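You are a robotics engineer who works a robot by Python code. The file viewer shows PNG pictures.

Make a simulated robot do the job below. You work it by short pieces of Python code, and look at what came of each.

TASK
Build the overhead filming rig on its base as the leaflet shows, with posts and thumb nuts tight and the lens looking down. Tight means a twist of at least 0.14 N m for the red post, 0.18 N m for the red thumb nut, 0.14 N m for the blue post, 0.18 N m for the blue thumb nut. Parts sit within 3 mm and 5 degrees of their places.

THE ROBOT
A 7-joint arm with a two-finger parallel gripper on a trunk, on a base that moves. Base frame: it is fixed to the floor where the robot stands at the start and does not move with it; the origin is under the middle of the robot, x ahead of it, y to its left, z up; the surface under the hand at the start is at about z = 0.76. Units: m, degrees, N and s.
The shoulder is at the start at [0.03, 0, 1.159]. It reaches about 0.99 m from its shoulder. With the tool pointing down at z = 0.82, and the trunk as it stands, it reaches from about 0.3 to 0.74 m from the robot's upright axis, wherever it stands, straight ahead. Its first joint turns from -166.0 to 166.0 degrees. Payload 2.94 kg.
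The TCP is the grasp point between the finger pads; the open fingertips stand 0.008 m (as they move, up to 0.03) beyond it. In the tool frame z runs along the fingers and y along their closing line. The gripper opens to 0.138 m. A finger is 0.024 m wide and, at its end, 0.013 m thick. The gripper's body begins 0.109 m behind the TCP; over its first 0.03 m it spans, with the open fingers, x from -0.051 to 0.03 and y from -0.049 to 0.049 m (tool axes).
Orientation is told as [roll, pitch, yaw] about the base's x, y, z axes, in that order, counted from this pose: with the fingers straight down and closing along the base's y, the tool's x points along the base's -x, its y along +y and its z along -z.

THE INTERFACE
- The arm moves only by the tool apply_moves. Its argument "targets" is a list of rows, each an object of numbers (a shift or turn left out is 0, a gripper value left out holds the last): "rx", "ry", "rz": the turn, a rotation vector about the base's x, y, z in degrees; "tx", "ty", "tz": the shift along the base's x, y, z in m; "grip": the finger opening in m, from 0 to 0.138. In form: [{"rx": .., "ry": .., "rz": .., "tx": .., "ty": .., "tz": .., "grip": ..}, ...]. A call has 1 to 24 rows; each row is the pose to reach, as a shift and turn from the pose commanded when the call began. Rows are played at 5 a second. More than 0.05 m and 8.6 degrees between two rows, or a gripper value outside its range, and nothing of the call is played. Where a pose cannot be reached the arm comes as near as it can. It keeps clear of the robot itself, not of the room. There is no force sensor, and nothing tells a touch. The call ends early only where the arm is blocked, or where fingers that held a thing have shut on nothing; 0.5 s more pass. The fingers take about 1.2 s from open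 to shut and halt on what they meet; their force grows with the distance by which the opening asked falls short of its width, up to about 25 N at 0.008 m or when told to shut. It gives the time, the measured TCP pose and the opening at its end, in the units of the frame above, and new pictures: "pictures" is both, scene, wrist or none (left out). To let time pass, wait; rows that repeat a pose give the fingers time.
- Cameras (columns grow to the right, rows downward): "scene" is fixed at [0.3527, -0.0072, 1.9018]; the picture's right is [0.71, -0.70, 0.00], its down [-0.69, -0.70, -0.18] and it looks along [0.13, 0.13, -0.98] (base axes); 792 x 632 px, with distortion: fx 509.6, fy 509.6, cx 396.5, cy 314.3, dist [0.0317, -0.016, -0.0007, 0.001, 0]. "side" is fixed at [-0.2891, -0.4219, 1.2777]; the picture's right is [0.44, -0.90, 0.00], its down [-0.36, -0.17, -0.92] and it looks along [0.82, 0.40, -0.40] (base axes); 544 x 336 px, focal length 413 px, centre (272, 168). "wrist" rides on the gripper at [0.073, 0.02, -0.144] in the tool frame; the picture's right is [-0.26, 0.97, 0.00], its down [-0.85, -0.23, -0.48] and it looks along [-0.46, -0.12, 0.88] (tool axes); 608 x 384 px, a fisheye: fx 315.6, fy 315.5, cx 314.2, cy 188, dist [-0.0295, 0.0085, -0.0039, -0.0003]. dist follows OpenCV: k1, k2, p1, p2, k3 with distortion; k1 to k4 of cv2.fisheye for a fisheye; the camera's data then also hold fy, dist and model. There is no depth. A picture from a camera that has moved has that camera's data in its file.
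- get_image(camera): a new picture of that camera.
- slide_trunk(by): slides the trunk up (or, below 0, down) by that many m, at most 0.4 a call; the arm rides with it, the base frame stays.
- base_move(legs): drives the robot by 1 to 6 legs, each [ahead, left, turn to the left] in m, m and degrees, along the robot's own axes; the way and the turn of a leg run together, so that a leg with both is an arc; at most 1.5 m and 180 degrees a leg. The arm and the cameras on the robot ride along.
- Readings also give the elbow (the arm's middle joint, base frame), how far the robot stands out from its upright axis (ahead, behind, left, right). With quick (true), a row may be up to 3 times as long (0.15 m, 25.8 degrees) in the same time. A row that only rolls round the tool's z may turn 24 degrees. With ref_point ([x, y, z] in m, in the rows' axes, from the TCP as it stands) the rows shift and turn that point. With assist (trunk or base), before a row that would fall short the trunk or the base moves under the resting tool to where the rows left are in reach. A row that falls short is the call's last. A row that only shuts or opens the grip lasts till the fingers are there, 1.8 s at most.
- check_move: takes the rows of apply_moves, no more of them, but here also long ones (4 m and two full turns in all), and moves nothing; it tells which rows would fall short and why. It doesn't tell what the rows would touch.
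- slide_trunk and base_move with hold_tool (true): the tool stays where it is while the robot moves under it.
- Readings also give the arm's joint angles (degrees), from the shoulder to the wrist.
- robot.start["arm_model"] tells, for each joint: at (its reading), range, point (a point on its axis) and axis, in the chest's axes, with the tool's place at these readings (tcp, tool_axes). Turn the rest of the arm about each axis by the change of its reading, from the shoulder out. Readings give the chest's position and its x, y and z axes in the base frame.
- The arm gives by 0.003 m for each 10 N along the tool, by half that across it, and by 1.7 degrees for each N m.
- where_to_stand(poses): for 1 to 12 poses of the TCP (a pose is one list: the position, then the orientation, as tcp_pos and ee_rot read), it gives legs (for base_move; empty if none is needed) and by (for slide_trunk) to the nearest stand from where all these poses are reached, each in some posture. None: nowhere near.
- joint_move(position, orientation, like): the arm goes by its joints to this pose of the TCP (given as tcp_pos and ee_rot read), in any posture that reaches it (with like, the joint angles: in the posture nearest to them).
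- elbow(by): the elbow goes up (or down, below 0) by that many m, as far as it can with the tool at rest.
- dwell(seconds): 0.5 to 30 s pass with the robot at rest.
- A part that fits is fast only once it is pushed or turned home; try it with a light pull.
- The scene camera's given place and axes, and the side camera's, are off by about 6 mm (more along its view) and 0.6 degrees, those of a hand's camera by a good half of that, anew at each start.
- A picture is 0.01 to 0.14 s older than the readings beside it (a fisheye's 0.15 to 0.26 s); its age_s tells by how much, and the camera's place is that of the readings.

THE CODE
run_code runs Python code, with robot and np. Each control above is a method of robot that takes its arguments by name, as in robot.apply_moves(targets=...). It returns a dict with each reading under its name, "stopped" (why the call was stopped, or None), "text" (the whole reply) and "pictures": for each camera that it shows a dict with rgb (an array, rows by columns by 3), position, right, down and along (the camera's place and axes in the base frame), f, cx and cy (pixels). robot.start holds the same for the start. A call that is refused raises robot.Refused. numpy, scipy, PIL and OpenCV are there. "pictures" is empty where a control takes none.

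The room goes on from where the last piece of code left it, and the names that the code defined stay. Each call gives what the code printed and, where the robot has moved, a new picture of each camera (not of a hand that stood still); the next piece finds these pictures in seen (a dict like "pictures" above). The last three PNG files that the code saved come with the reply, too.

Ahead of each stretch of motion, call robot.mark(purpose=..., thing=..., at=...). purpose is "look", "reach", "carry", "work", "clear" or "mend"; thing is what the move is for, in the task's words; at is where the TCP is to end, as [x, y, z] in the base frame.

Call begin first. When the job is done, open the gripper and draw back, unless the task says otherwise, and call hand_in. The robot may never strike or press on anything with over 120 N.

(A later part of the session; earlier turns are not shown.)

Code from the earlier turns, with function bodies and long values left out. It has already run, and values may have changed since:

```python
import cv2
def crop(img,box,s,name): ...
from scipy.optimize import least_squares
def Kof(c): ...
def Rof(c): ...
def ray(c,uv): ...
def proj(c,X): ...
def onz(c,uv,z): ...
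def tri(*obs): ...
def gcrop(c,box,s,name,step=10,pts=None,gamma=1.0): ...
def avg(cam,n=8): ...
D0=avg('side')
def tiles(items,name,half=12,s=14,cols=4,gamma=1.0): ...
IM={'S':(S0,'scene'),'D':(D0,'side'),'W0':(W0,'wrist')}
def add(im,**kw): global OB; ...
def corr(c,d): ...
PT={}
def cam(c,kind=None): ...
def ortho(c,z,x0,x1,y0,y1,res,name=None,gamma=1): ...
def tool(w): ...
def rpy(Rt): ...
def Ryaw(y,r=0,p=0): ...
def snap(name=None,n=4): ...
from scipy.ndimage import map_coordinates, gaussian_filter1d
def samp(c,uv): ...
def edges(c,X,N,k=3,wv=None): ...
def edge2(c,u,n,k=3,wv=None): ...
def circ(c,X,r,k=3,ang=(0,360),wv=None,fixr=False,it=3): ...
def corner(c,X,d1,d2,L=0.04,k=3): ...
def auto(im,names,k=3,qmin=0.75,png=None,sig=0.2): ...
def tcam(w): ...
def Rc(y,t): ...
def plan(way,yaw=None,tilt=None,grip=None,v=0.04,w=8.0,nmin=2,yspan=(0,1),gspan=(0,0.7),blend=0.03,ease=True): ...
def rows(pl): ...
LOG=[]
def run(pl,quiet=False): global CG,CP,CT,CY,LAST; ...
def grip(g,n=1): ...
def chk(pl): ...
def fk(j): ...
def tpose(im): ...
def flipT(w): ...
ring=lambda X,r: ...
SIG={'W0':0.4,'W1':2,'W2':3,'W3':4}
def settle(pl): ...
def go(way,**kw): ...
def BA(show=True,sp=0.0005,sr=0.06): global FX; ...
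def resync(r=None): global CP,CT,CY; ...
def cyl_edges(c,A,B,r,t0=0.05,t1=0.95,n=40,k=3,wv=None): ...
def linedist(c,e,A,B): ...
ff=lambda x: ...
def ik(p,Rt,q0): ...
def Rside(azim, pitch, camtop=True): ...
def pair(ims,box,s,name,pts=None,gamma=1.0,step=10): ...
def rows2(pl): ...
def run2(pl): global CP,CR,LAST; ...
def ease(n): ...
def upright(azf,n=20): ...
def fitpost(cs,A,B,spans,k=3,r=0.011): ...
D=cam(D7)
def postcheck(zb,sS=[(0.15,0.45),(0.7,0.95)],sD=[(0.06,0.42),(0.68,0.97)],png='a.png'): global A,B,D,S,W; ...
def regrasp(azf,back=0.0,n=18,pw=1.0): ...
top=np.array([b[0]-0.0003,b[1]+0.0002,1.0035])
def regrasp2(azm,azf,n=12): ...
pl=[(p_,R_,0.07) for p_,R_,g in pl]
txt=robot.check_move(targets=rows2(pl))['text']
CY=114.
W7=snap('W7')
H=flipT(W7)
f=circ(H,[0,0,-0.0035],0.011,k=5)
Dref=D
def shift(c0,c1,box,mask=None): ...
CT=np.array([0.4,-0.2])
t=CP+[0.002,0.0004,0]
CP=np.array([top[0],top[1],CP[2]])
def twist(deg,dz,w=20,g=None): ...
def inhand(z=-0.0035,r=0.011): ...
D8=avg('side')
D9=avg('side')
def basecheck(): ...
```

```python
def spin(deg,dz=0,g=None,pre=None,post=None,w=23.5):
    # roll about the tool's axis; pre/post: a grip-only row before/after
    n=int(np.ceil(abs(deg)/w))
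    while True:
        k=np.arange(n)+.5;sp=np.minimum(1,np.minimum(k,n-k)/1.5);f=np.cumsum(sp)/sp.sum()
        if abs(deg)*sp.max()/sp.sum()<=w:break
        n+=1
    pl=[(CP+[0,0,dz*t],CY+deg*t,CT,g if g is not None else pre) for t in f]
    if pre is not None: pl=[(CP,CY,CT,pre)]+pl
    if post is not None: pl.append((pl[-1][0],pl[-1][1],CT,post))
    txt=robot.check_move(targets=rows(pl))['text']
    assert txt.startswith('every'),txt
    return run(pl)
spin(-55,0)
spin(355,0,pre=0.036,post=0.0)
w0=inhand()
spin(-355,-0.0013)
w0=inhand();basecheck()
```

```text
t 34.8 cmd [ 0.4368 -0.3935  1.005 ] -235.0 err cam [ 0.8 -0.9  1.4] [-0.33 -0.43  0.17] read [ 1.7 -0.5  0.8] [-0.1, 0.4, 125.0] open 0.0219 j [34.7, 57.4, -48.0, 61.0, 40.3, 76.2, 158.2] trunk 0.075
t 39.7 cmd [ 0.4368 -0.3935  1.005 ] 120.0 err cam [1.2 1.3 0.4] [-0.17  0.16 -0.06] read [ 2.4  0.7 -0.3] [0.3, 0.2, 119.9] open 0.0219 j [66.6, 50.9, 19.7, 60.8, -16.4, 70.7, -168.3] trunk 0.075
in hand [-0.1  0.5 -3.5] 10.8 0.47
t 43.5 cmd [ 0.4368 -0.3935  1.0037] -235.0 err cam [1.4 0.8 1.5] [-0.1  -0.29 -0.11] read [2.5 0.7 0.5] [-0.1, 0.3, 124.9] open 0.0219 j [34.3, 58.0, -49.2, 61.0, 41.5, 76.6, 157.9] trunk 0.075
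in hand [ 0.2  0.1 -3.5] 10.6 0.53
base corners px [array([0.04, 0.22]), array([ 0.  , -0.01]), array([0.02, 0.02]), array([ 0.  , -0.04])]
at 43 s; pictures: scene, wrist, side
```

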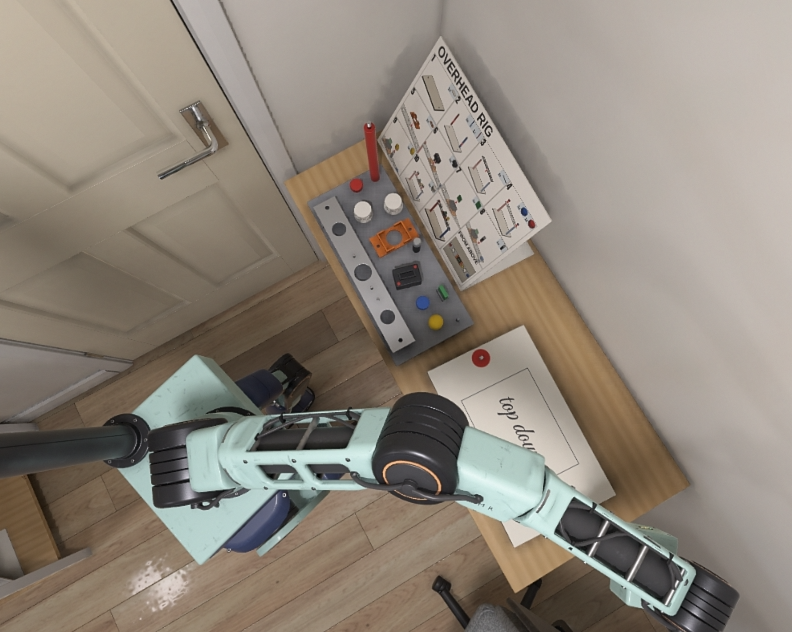

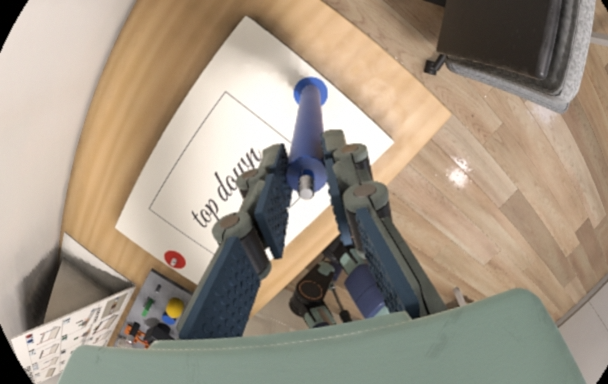

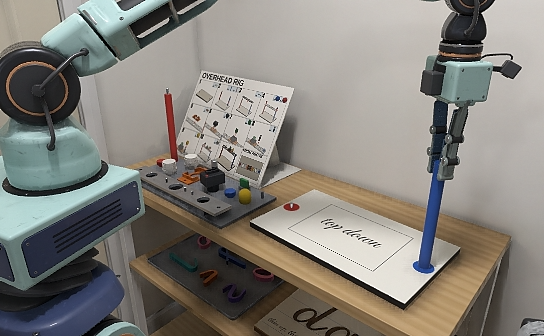

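```python
spin(355,0,pre=0.036,post=0.0)
w0=inhand()
spin(-300,-0.0011)
w0=inhand();basecheck()
D10=avg('side');pair([D8,D9,D10],(428,140,456,175),16,'a.png',step=5)
print(shift(D9,D10,(437,147,446,166)),shift(D8,D10,(437,147,446,166)),(proj(cam('D'),top-[0,0,.001])-proj(cam('D'),top)))
pair([Dref,D9,D10],(409,250,437,277),16,'b.png',step=5,gamma=0.6)
```

```text
t 48.6 cmd [ 0.4368 -0.3935  1.0037] 120.0 err cam [0.4 0.6 1.2] [-0.39 -0.01 -0.19] read [ 2.  -0.3 -0.2] [0.2, 0.5, 120.0] open 0.0219 j [67.0, 50.9, 20.3, 61.0, -16.9, 70.3, -168.0] trunk 0.075
in hand [ 1.4  0.2 -3.5] 10.6 0.57
t 51.9 cmd [ 0.4368 -0.3935  1.0026] -180.0 err cam [1.1 0.2 1. ] [ 0.03 -0.7  -0.45] read [ 2.5  1.1 -0.2] [0.1, 0.8, 179.6] open 0.0219 j [38.2, 54.8, -39.2, 61.2, 33.3, 73.6, 106.7] trunk 0.075
in hand [ 1.2  0.2 -3.5] 10.7 0.5
base corners px [array([0.08, 0.15]), array([-0., -0.]), array([-0.  , -0.02]), array([-0.  , -0.01])]
(array([-0.1924,  1.3882]), np.float64(7.451212937976776)) (array([-0.1465,  1.7491]), np.float64(8.64671810421595)) [-0.0904  0.5294]
at 52 s; pictures: scene, wrist, side, a.png, b.png
```

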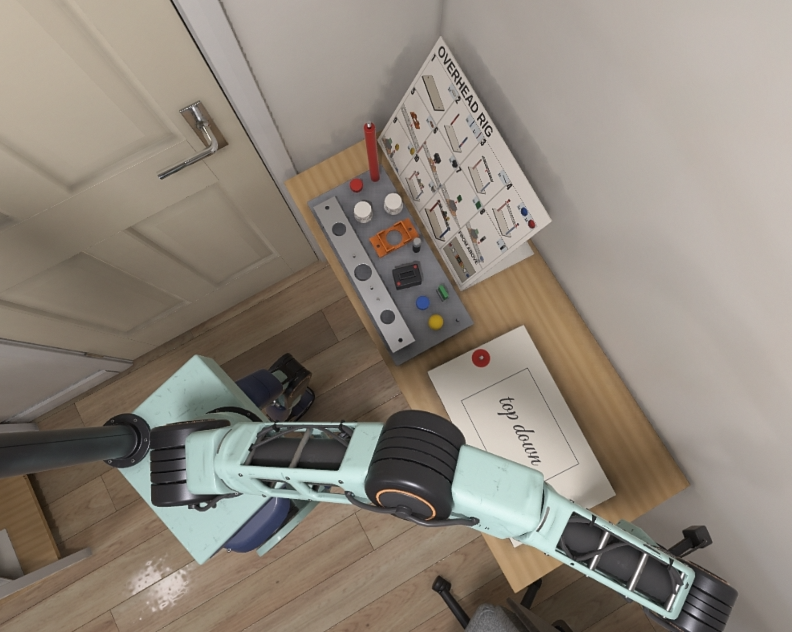

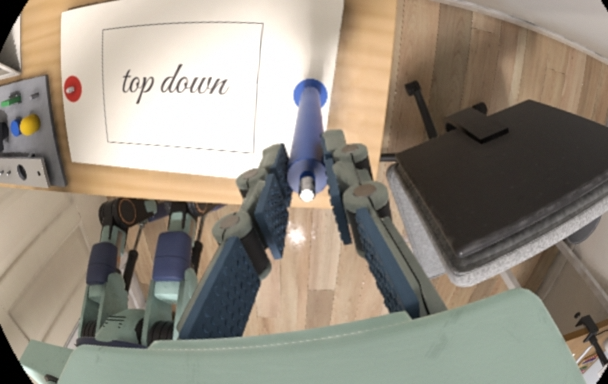

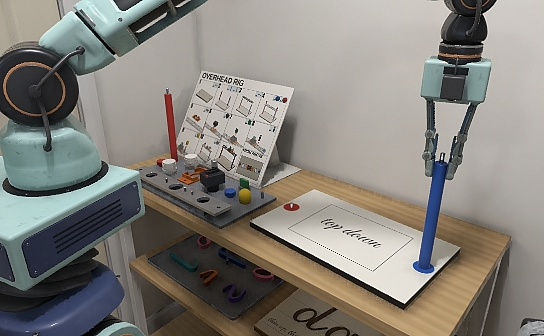

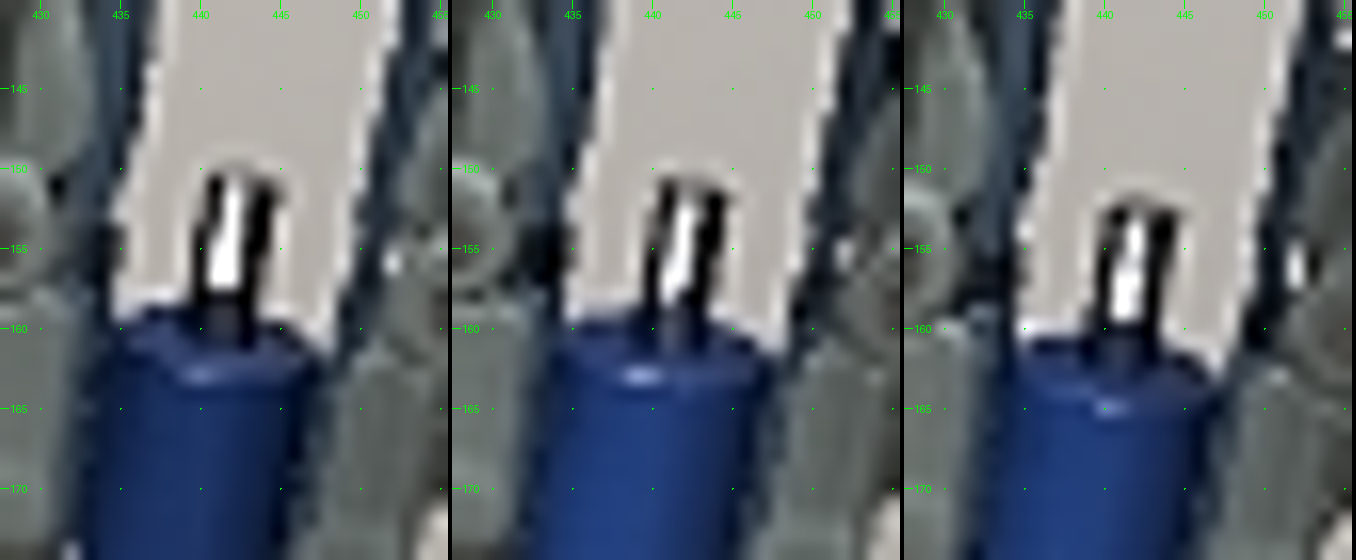

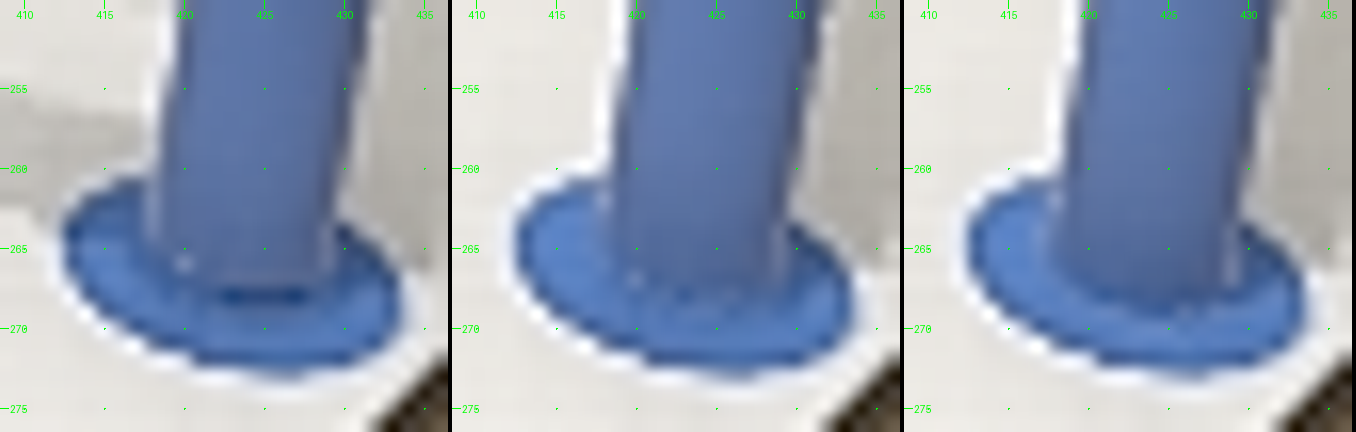

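```python
def basemove():
    D=avg('side',1);m=[]
    for n in('cNR','cNL','cFL'):
        u=proj(cam('D'),PT[n]).round().astype(int);m.append(np.linalg.norm(shift(D0,D,(u[0]-5,u[1]-5,u[0]+6,u[1]+6))[0]))
    return np.round(m,2)
def stroke(parts,pitch=0.00125):
    for d in parts:
        spin(-d,-pitch*d/360);m=basemove();e=LOG[-1][3][2];print('   base px',m,'yaw lag %.2f'%e)
        if np.median(m)>0.3 or e>0.45: return True
    return False
if not stroke([55]):
    spin(355,0,pre=0.036,post=0.0)
    print(stroke([120,120,115]))
w0=inhand()
```

```text
t 53.0 cmd [ 0.4368 -0.3935  1.0024] -235.0 err cam [1.3 0.4 0.9] [-0.41 -0.34  0.08] read [ 2.4 -0.1 -0.2] [-0.1, 0.6, 125.1] open 0.0219 j [34.4, 57.6, -48.3, 61.5, 40.8, 75.8, 157.9] trunk 0.075
   base px [0.03 0.07 0.06] yaw lag 0.08
t 57.9 cmd [ 0.4368 -0.3935  1.0024] 120.0 err cam [0.8 0.5 1.2] [-0.3   0.04  0.11] read [ 2.4  0.  -0.5] [0.3, 0.2, 120.3] open 0.0219 j [66.4, 50.9, 19.2, 61.0, -16.0, 70.1, -168.8] trunk 0.075
t 59.7 cmd [ 0.4368 -0.3935  1.002 ] 0.0 err cam [ 0.4 -0.2  0.4] [ 0.18  0.39 -0.11] read [-0.4  1.3 -1.2] [0.2, 0.4, -0.1] open 0.0219 j [54.5, 50.2, -4.8, 60.2, 3.7, 70.1, -58.8] trunk 0.075
   base px [0.04 0.33 0.02] yaw lag -0.11
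t 61.5 cmd [ 0.4368 -0.3935  1.0016] -120.0 err cam [1.2 1.2 0.6] [ 0.47 -0.21 -0.15] read [2.5 1.9 0.1] [0.0, 0.6, -120.2] open 0.0219 j [43.4, 52.6, -27.7, 60.6, 23.3, 72.0, 51.4] trunk 0.075
   base px [0.03 0.05 0.06] yaw lag -0.15
t 63.2 cmd [ 0.4368 -0.3935  1.0012] -235.0 err cam [0.7 0.3 1.3] [-0.42 -0.09  0.5 ] read [1.3 1.  0.6] [0.2, 0.4, 125.5] open 0.0219 j [34.7, 57.7, -47.6, 61.1, 40.0, 75.7, 158.0] trunk 0.075
   base px [0.   0.03 0.  ] yaw lag 0.50
True
in hand [ 1.   0.1 -3.5] 10.6 0.67
at 63 s; pictures: scene, wrist, side
```

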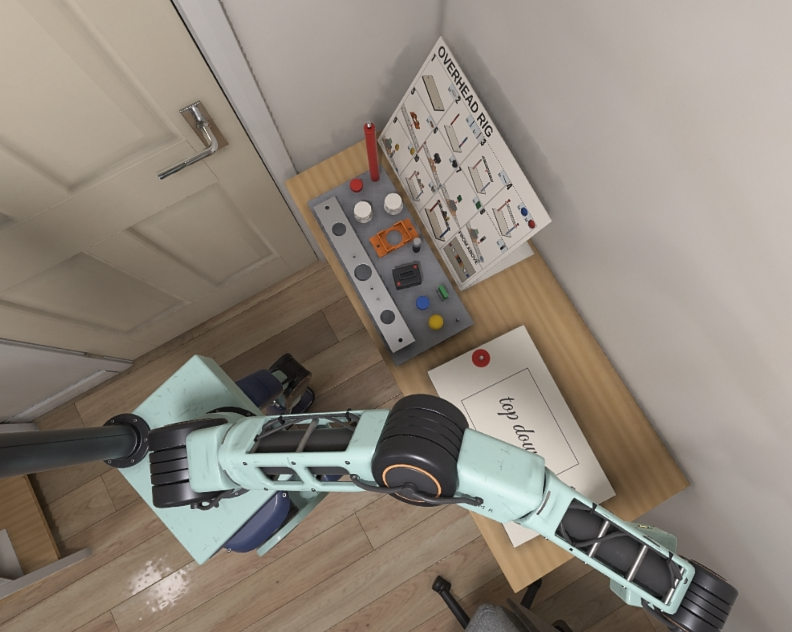

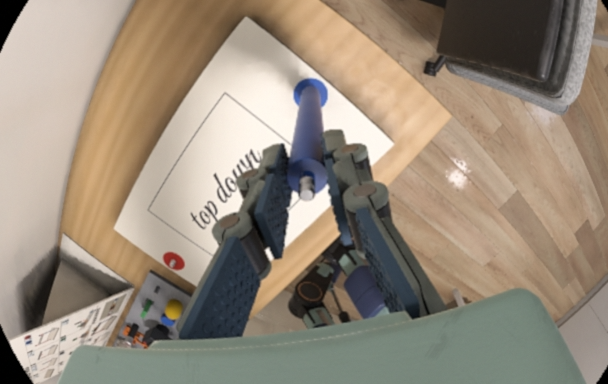

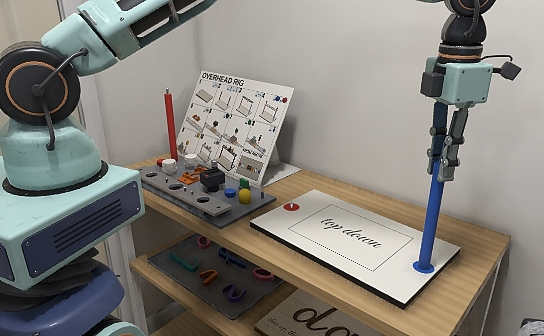

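```python
Wa=avg('wrist',8);Da=avg('side',8)
spin(-12,0,w=4);print(basemove())
Wb=avg('wrist',8);Db=avg('side',8)
pair([Wa,Wb],(280,145,335,205),12,'a.png',gamma=0.6,step=5)
```

```text
t 64.4 cmd [ 0.4368 -0.3935  1.0012] -247.0 err cam [1.  0.6 1. ] [-0.39 -0.09  0.37] read [1.2 0.8 0.6] [0.1, 0.4, 113.5] open 0.0219 j [33.5, 58.9, -51.0, 61.1, 43.0, 76.8, 168.8] trunk 0.075
[0.   0.01 0.  ]
at 64 s; pictures: scene, wrist, side, a.png
```

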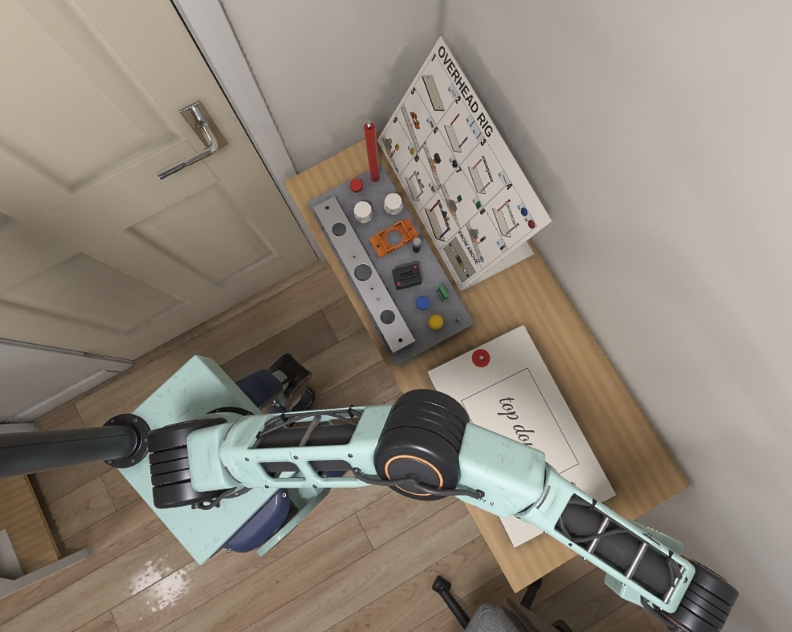

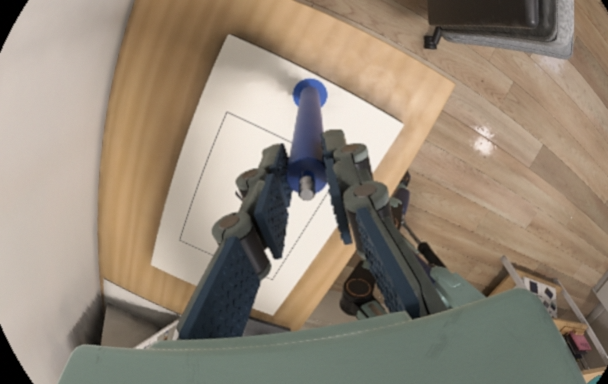

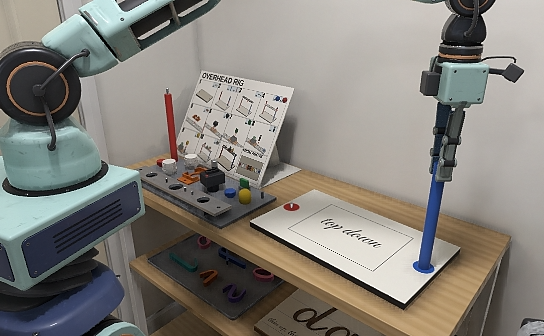

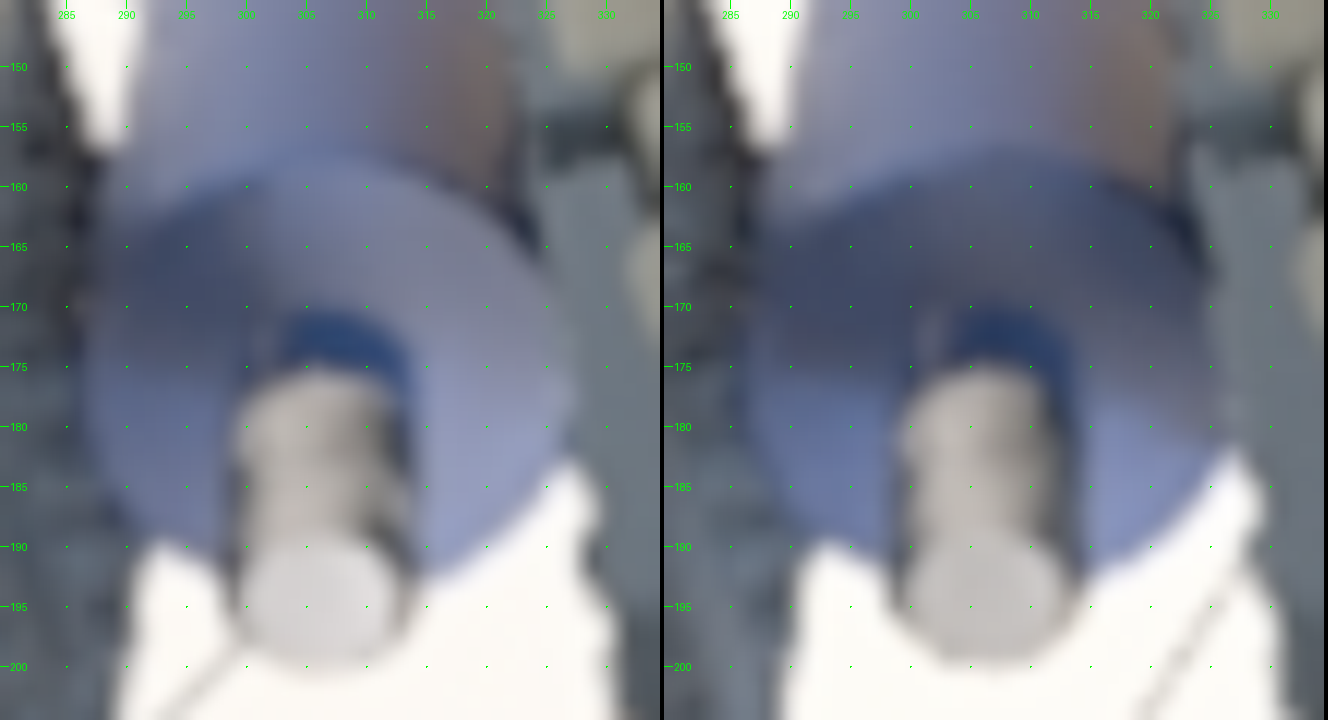

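```python
def relrot(wa,wb,zpl=0.775):
    ga=cv2.cvtColor(np.asarray(wa['rgb']).clip(0,255).astype(np.uint8),cv2.COLOR_RGB2GRAY);gb=cv2.cvtColor(np.asarray(wb['rgb']).clip(0,255).astype(np.uint8),cv2.COLOR_RGB2GRAY)
    m=np.zeros(ga.shape,np.uint8);cv2.circle(m,(314,188),285,255,-1);m[280:]=0;m[:8]=0
    cv2.fillPoly(m,[np.array([[225,100],[400,90],[500,290],[120,290]])],0)
    p=cv2.goodFeaturesToTrack(ga,200,0.02,6,mask=m)
    q,st,_=cv2.calcOpticalFlowPyrLK(ga,gb,p,None,winSize=(13,13),maxLevel=1)
    p=p[st[:,0]==1,0];q=q[st[:,0]==1,0];c=cam(wa);d=ray(c,p)
    X=onz(c,p,zpl);n=np.array([0.9646,-0.2638]);s_=X[:,:2]@n;t_=X[:,:2]@[0.2638,0.9646]
    on=(d[:,2]<0)&(s_>0.35)&(s_<0.8)&(t_>-0.375)&(t_<0.68)
    X[~on]=c['position']+d[~on]*1.3
    s=least_squares(lambda x:np.r_[(proj(corr(c,x),X)-q).ravel(),x[:3]*100],np.zeros(6),loss='cauchy',f_scale=0.15,x_scale=1e-3)
    return (Rof(c).T@s.x[:3]*1000).round(2),np.degrees(Rof(c).T@s.x[3:]).round(3),len(p)
robot.mark(purpose='clear',thing='blue post',at=list(CP+[0,0,0.07]))
grip(0.06);Wc=avg('wrist',8);print(relrot(Wb,Wc))
Dc=avg('side',8)
```

```text
t 65.1 cmd [ 0.4368 -0.3935  1.0012] -247.0 err cam [0.9 0.1 0.8] [-0.43  0.03 -0.04] read [ 1.7 -0.9  0.4] [0.3, 0.5, 113.0] open 0.0601 j [33.5, 58.9, -51.1, 61.1, 43.0, 76.8, 169.3] trunk 0.075
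(array([-2.14, -0.26, -0.29]), array([-0.045,  0.027, -1.577]), 158)
at 65 s; pictures: scene, wrist, side
```

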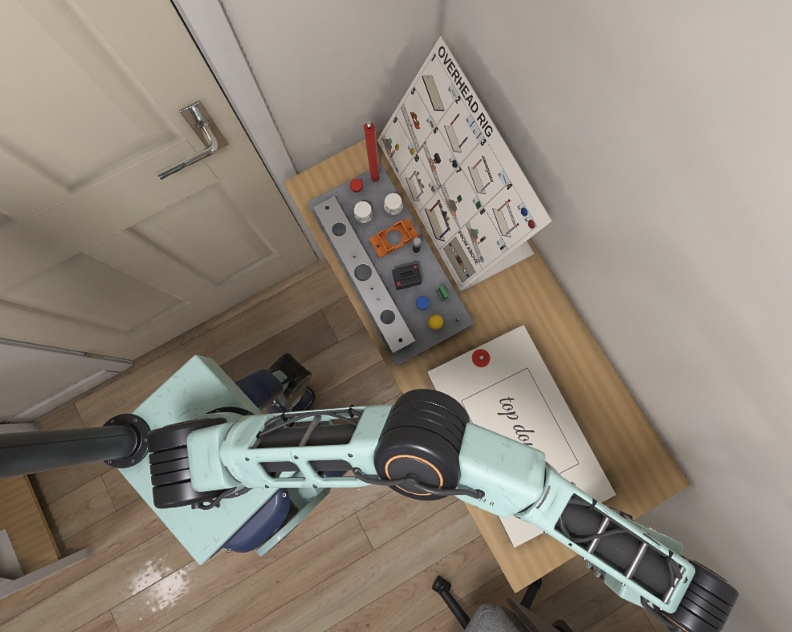

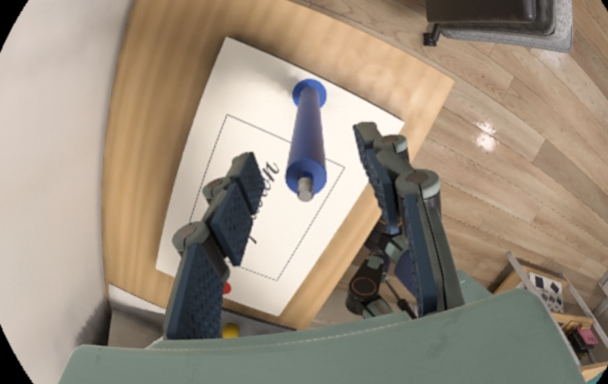

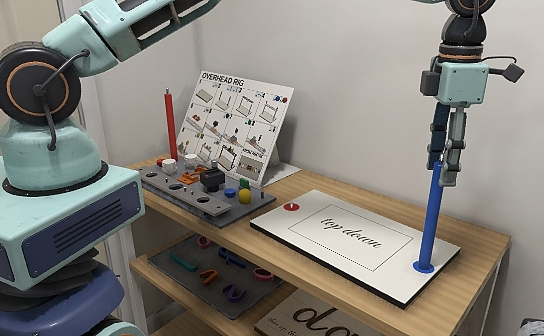

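```python
IM['W8']=(Wc,'wrist')
auto('W8',['cFL','cFR','cNR','cNL','bd'],qmin=0.7)
rt=PT['rtop']
robot.mark(purpose='reach',thing='red post',at=[rt[0],rt[1],0.993])
def GO(way,**kw):
    pl=settle(plan(way,**kw));k=(len(pl)+23)//24
    txt=robot.check_move(targets=rows(pl[::-1][::k][::-1]))['text'];assert txt.startswith('every'),txt
    print(len(pl),'rows');return run(pl)
try:
    GO([[CP[0],CP[1],1.075],[rt[0],rt[1],1.075],[rt[0],rt[1],1.045]],yaw=20,v=0.049,w=22,yspan=(0.07,0.95),blend=0.025)
except robot.Refused as e: print('refused',e)
```

```text
W8 cFL [-0.5  0.7] r0.0000 q0.90 | W8 cFR [-1.2  0.8] r0.0000 q1.00 | W8 cNL [-0.7  0.7] r0.0000 q1.00 | W8 bd [-1.1  1.1] r0.0201 q0.78 | 
23 rows
refused row 4 steps farther than a row can; nothing moved
at 65 s; pictures: scene, wrist, side
```

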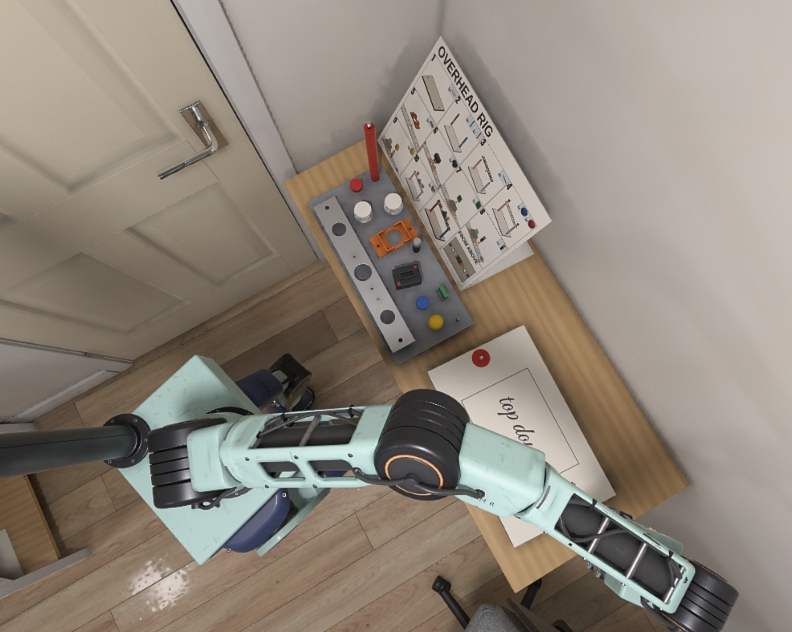

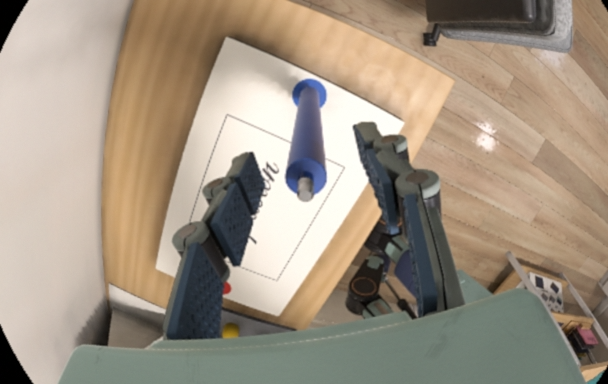

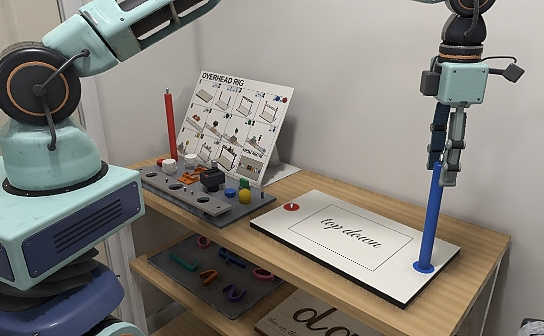

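```python
pl=plan([[CP[0],CP[1],1.075],[rt[0]-0.035,rt[1]-0.10,1.07]],yaw=-66,v=0.049,w=8.5,blend=0.025);print(len(pl))
txt=robot.check_move(targets=rows(pl))['text'];assert txt.startswith('every'),txt
run(pl)
Dblue=avg('side');Sblue=avg('scene');print('post sank px',shift(Dref,Dblue,(433,147,450,166)))
GO([[rt[0]-0.001,rt[1],1.06],[rt[0]-0.001,rt[1],1.04]],yaw=-15,w=8.5)
W9=snap('W9');c=cam('W9')
f=circ(c,PT['rtop'],0.011,k=5);print(f['X'],f['r'],f['q']);add('W9',rtop=(*f['uv'],0.25))
auto('W9',['hR','lR','hC','lB','hB','crN','crF','k1','k2','L1','L2','rn','bn','mic','xFR','xNR'],png='a.png')
SIG['W9']=1.5
BA(['rtop','rd','bd','rn']);p,Rt=tpose('W9');print(p,PT['rtop']-p)
```

```text
24
t 70.2 cmd [0.6475 0.3102 1.07  ] -66.0 err cam [ 0.7 -1.7  1. ] [0.24 0.09 0.04] read [ 1.4  0.1 -1.2] [0.1, 0.3, -65.8] open 0.0601 j [-24.6, 37.2, -12.7, 73.0, 8.4, 70.6, 77.5] trunk 0.075
post sank px (array([-0.4109,  2.5768]), np.float64(7.9534533614570115))
10 rows
t 72.5 cmd [0.6815 0.4102 1.04  ] -15.0 err cam [ 1.6 -0.9  0.4] [0.02 0.36 0.01] read [ 1.  -0.3 -1.5] [0.0, 0.3, -15.1] open 0.0601 j [-25.1, 51.6, -1.6, 51.2, 1.4, 77.5, 38.8] trunk 0.075
tool [0.6831 0.4093 1.0404] [ -0.07   0.36 -14.99]
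[0.6817 0.41   0.9902] 0.010843347683019063 0.6166666666666667
W9 hC [-0.7 -0. ] r0.0196 q0.98 | W9 lB [-0.6  0.2] r0.0160 q0.98 | W9 hB [-0.7  0.3] r0.0040 q0.98 | W9 crN [-1.2 -0.3] r0.0034 q1.00 | W9 crF [-1.1 -0.6] r0.0034 q0.98 | W9 k1 [-0.6  0.2] r0.0029 q1.00 | W9 k2 [-0.6  0.1] r0.0032 q1.00 | W9 L1 [-1.  -0.6] r0.0193 q0.88 | W9 L2 [-1.  -0.8] r0.0193 q0.90 | W9 rn [-1.  -0.7] r0.0148 q0.92 | 
cost 57.4 488
wrist [3.66 2.94 2.07] [-0.05  0.21  0.16] sd [0.2 0.5 1.2] [0.06 0.05 0.05]
 dp W3 [0.54 1.04 2.28] [-0.02  0.09  0.09]
 dp W4 [-0.1   0.15 -0.15] [ 0.    0.01 -0.  ]
 dp W6 [-0.61 -1.02 -0.86] [-0.05  0.04  0.01]
 dp W8 [-0.5  -0.6  -0.27] [-0.05  0.03  0.01]
 dp W9 [0.66 0.37 0.25] [ 0.03 -0.05 -0.1 ]
bd [ 0.4374 -0.3933  0.7782] [0.5 0.6 1.3]
rd [ 0.5498 -0.0616  0.7781] [0.4 0.3 1.3]
rn [0.6341 0.422  0.7877] [0.6 0.7 1.4]
rtop [0.6826 0.4103 0.9901] [0.6 0.7 1.4]
[0.6839 0.4097 1.0407] [-0.0012  0.0007 -0.0506]
at 72 s; pictures: scene, wrist, side, a.png
```

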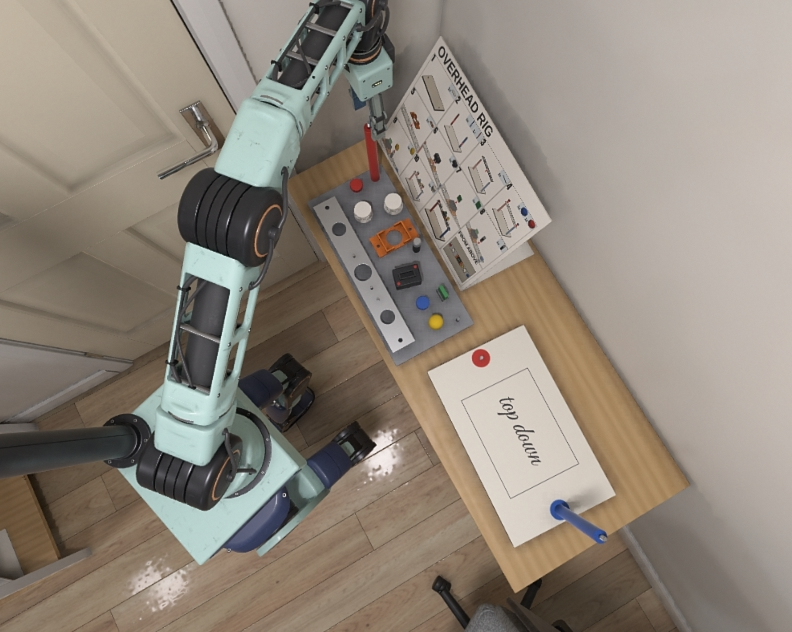

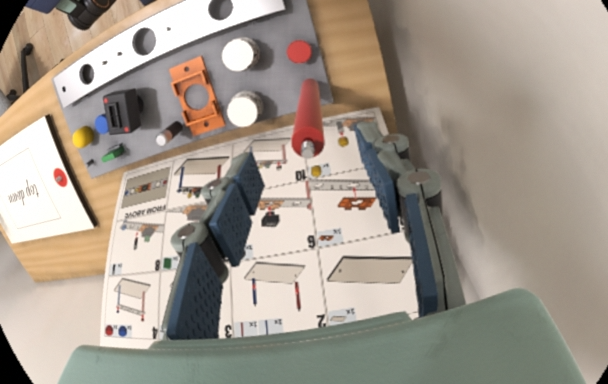

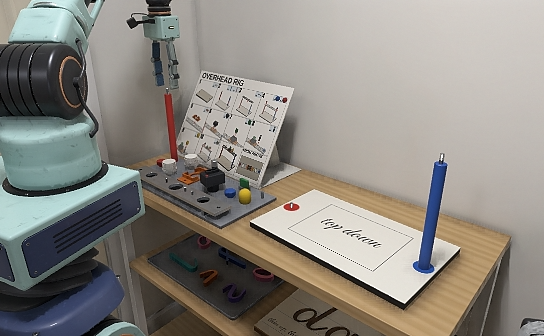

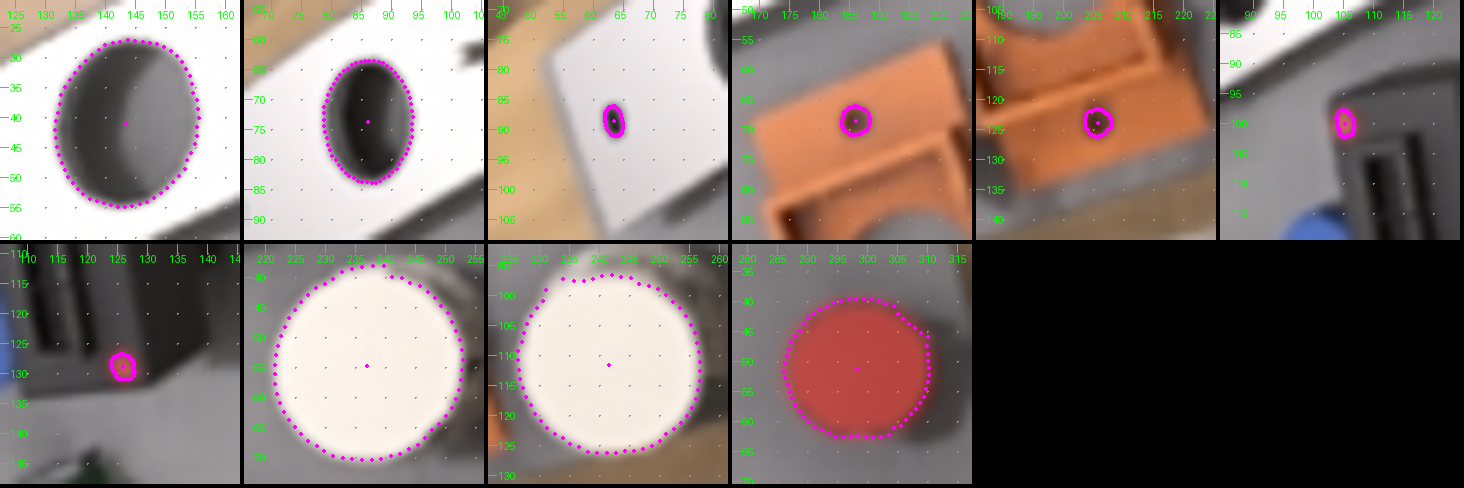

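```python
CP=CP+[0.001,0,0.0004]
t=np.array([CP[0]-0.0008,CP[1]+0.0005,0.992])
pl=plan(t,v=0.025,grip=0.04)
run(pl+[(t,CY,CT,0.0)])
wa=inhand(-0.002)
robot.mark(purpose='carry',thing='red post',at=[PT['rd'][0],PT['rd'][1],1.005])
run([(t+[0,0,d],CY,CT,0.0) for d in(0.001,0.004,0.008,0.012,0.016,0.02,0.023,0.0235)])
wb=inhand(-0.002)
pair([wa,wb],(260,70,360,210),7,'a.png',gamma=0.8)
gcrop(avg('side'),(150,70,200,175),9,'b.png')
```

```text
t 73.9 cmd [0.6817 0.4107 0.992 ] -15.0 err cam [-0.8 -0.8  1. ] [ 0.22  0.03 -0.06] read [-0.8  0.4 -0.1] [0.3, 0.1, -15.0] open 0.0221 j [-25.2, 52.9, -1.5, 56.6, 1.5, 70.4, 38.8] trunk 0.075
in hand [ 0.3  0.4 -2. ] 10.9 0.43
t 75.7 cmd [0.6817 0.4107 1.0155] -15.0 err cam [-0.4 -1.  -0.4] [ 0.3   0.01 -0.09] read [ 1.1 -0.6 -0.8] [0.3, 0.1, -15.0] open 0.0221 j [-25.1, 51.8, -1.5, 54.8, 1.5, 73.2, 38.7] trunk 0.075
in hand [ 0.4  0.3 -2. ] 11.0 0.45
at 76 s; pictures: scene, wrist, side, a.png, b.png
```

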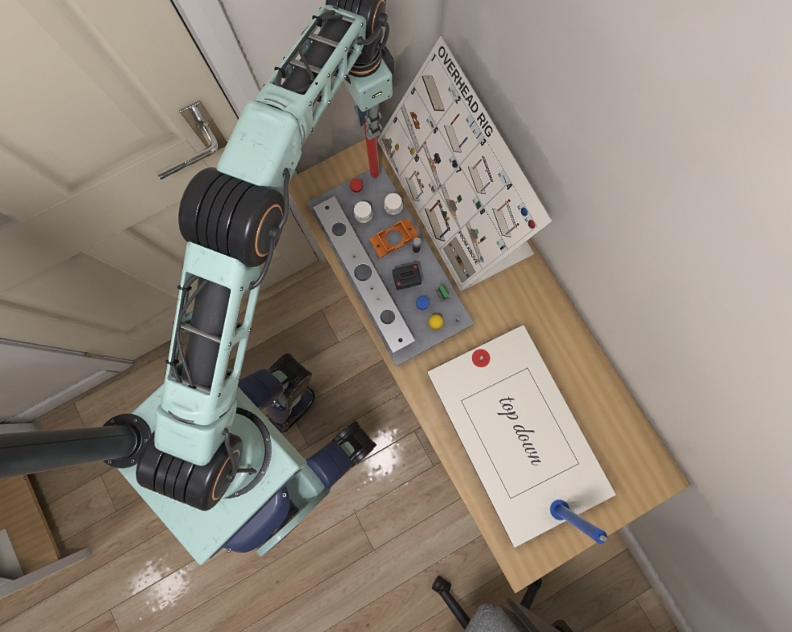

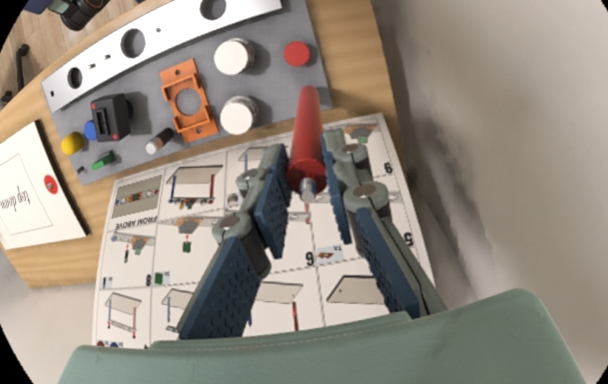

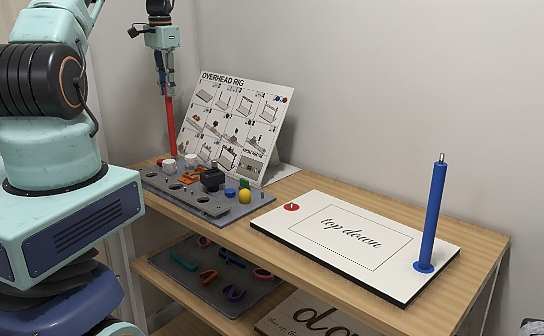

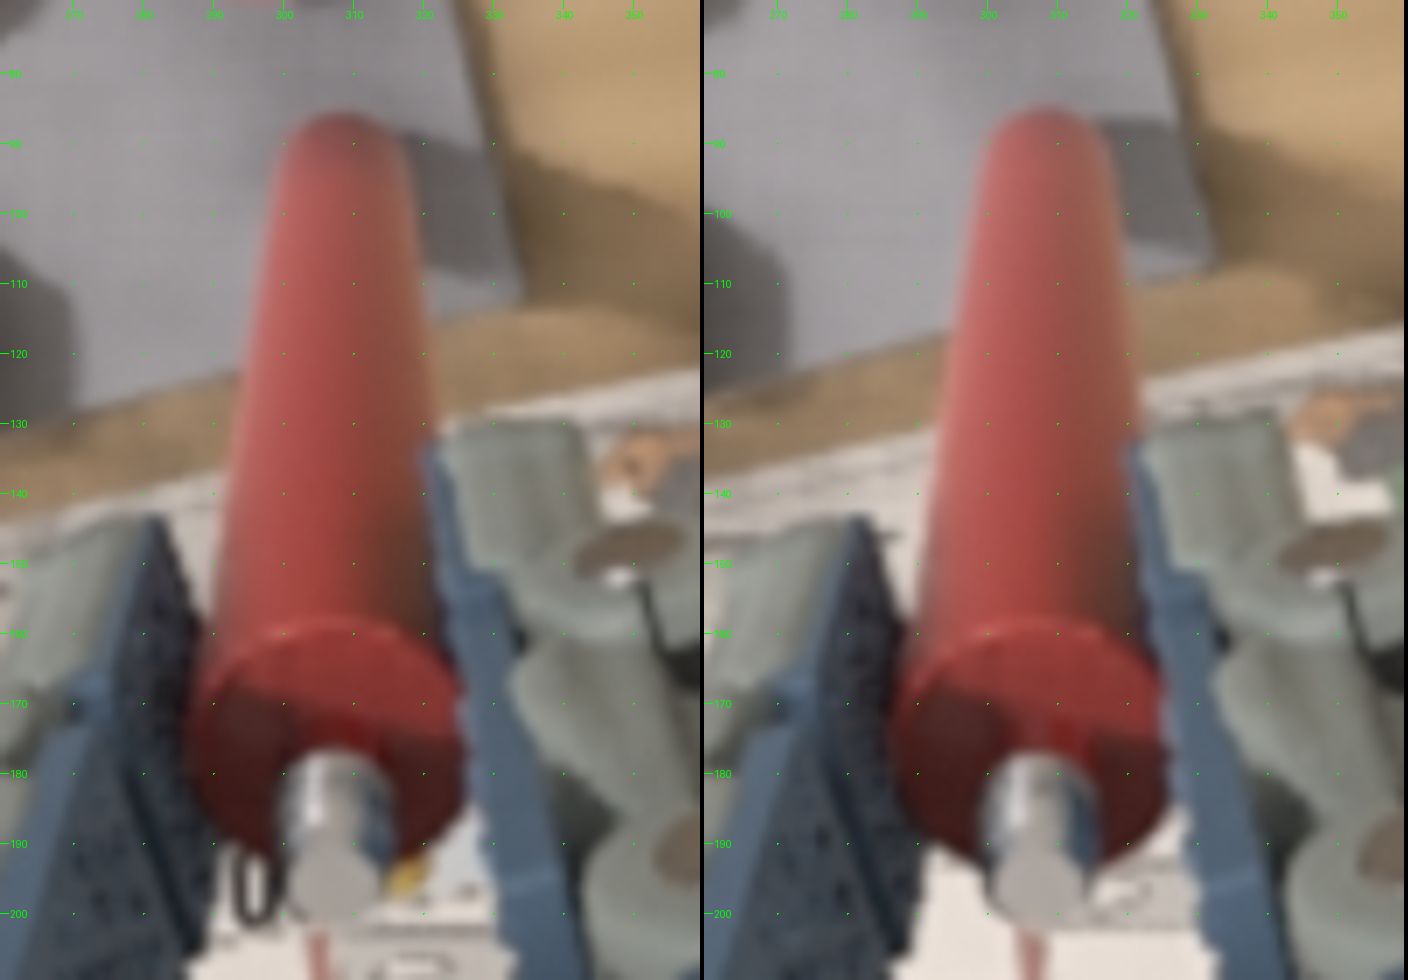

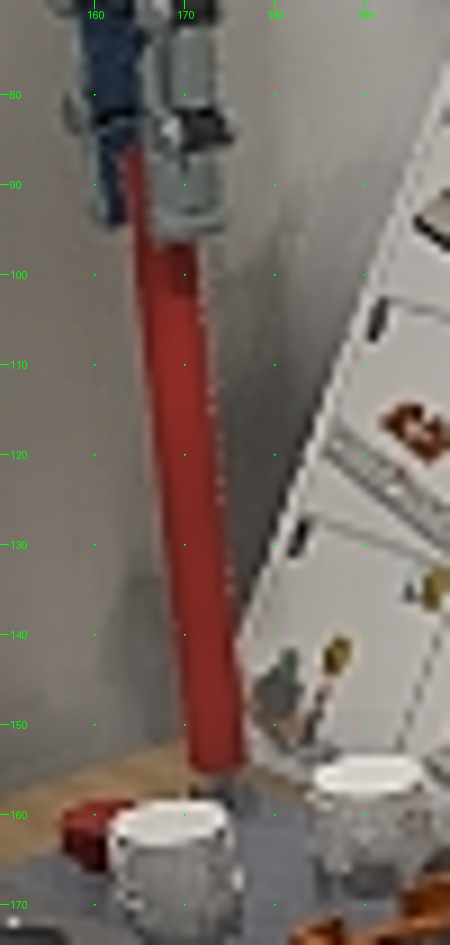

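```python
def plan(way,yaw=None,tilt=None,grip=None,v=0.04,w=8.4,nmin=2,yspan=(0,1),gspan=(0,0.7),blend=0.03,ramp=2.5):
    W=np.vstack([CP,np.array(way,float).reshape(-1,3)])
    pts=[W[0]]
    for i in range(1,len(W)-1):
        a,b=W[i-1]-W[i],W[i+1]-W[i];la,lb=np.linalg.norm(a),np.linalg.norm(b)
        A=W[i]+a/la*min(blend,la*.5);B=W[i]+b/lb*min(blend,lb*.5)
        pts+=[(1-t)**2*A+2*t*(1-t)*W[i]+t*t*B for t in np.linspace(0,1,9)]
    pts=np.array(pts+[W[-1]]);s=np.r_[0,np.cumsum(np.linalg.norm(np.diff(pts,axis=0),axis=1)+1e-9)];L=s[-1]
    yaw=CY if yaw is None else yaw; tilt=CT if tilt is None else np.array(tilt,float)
    n=nmin
    while True:
        k=np.arange(n)+.5; sp=np.minimum(1,np.minimum(k,n-k)/ramp); f=np.r_[0,np.cumsum(sp)/sp.sum()]
        k0,k1=yspan[0]*n,yspan[1]*n;sy=np.clip(np.minimum(k-k0,k1-k)/1.5,0,1)+1e-9;fy=np.r_[0,np.cumsum(sy)/sy.sum()]
        if np.diff(f).max()*L<=v and np.diff(fy).max()*np.hypot(abs(yaw-CY),np.linalg.norm(tilt-CT))<=w: break
        n+=1
    out=[]
    for a,b in zip(f[1:],fy[1:]):
        g=None if grip is None or a<gspan[0] else grip
        out.append((np.array([np.interp(a*L,s,pts[:,j]) for j in range(3)]),CY+(yaw-CY)*b,CT+(tilt-CT)*b,g))
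    return out
b=PT['rd'].copy()
pl=plan([[CP[0],CP[1],1.072],[b[0],b[1],1.072],[b[0],b[1],1.018]],yaw=150,grip=0.0,v=0.034,ramp=5.5,yspan=(0.03,1));print(len(pl))
GO([[CP[0],CP[1],1.072],[b[0],b[1],1.072],[b[0],b[1],1.018]],yaw=150,grip=0.0,v=0.034,ramp=5.5,yspan=(0.03,1))
wb=inhand(-0.002)
postcheck(0.796,sS=[(0.15,0.7)],sD=[(0.1,0.8)])
```

```text
23
24 rows
t 80.6 cmd [ 0.5498 -0.0616  1.018 ] 150.0 err cam [-1.8 -0.8  1.7] [-0.5  -0.09  0.02] read [ 0.7 -1.2  0.1] [0.5, 0.4, 150.2] open 0.0221 j [39.9, 28.7, 21.4, 97.9, -12.8, 55.5, -163.7] trunk 0.075
in hand [ 0.9  0.5 -2. ] 10.8 0.48
foot-stud [10.7  2.6] top-stud [5.  3.4] top [ 0.5531 -0.0609  1.0169]
at 81 s; pictures: scene, wrist, side, a.png
```

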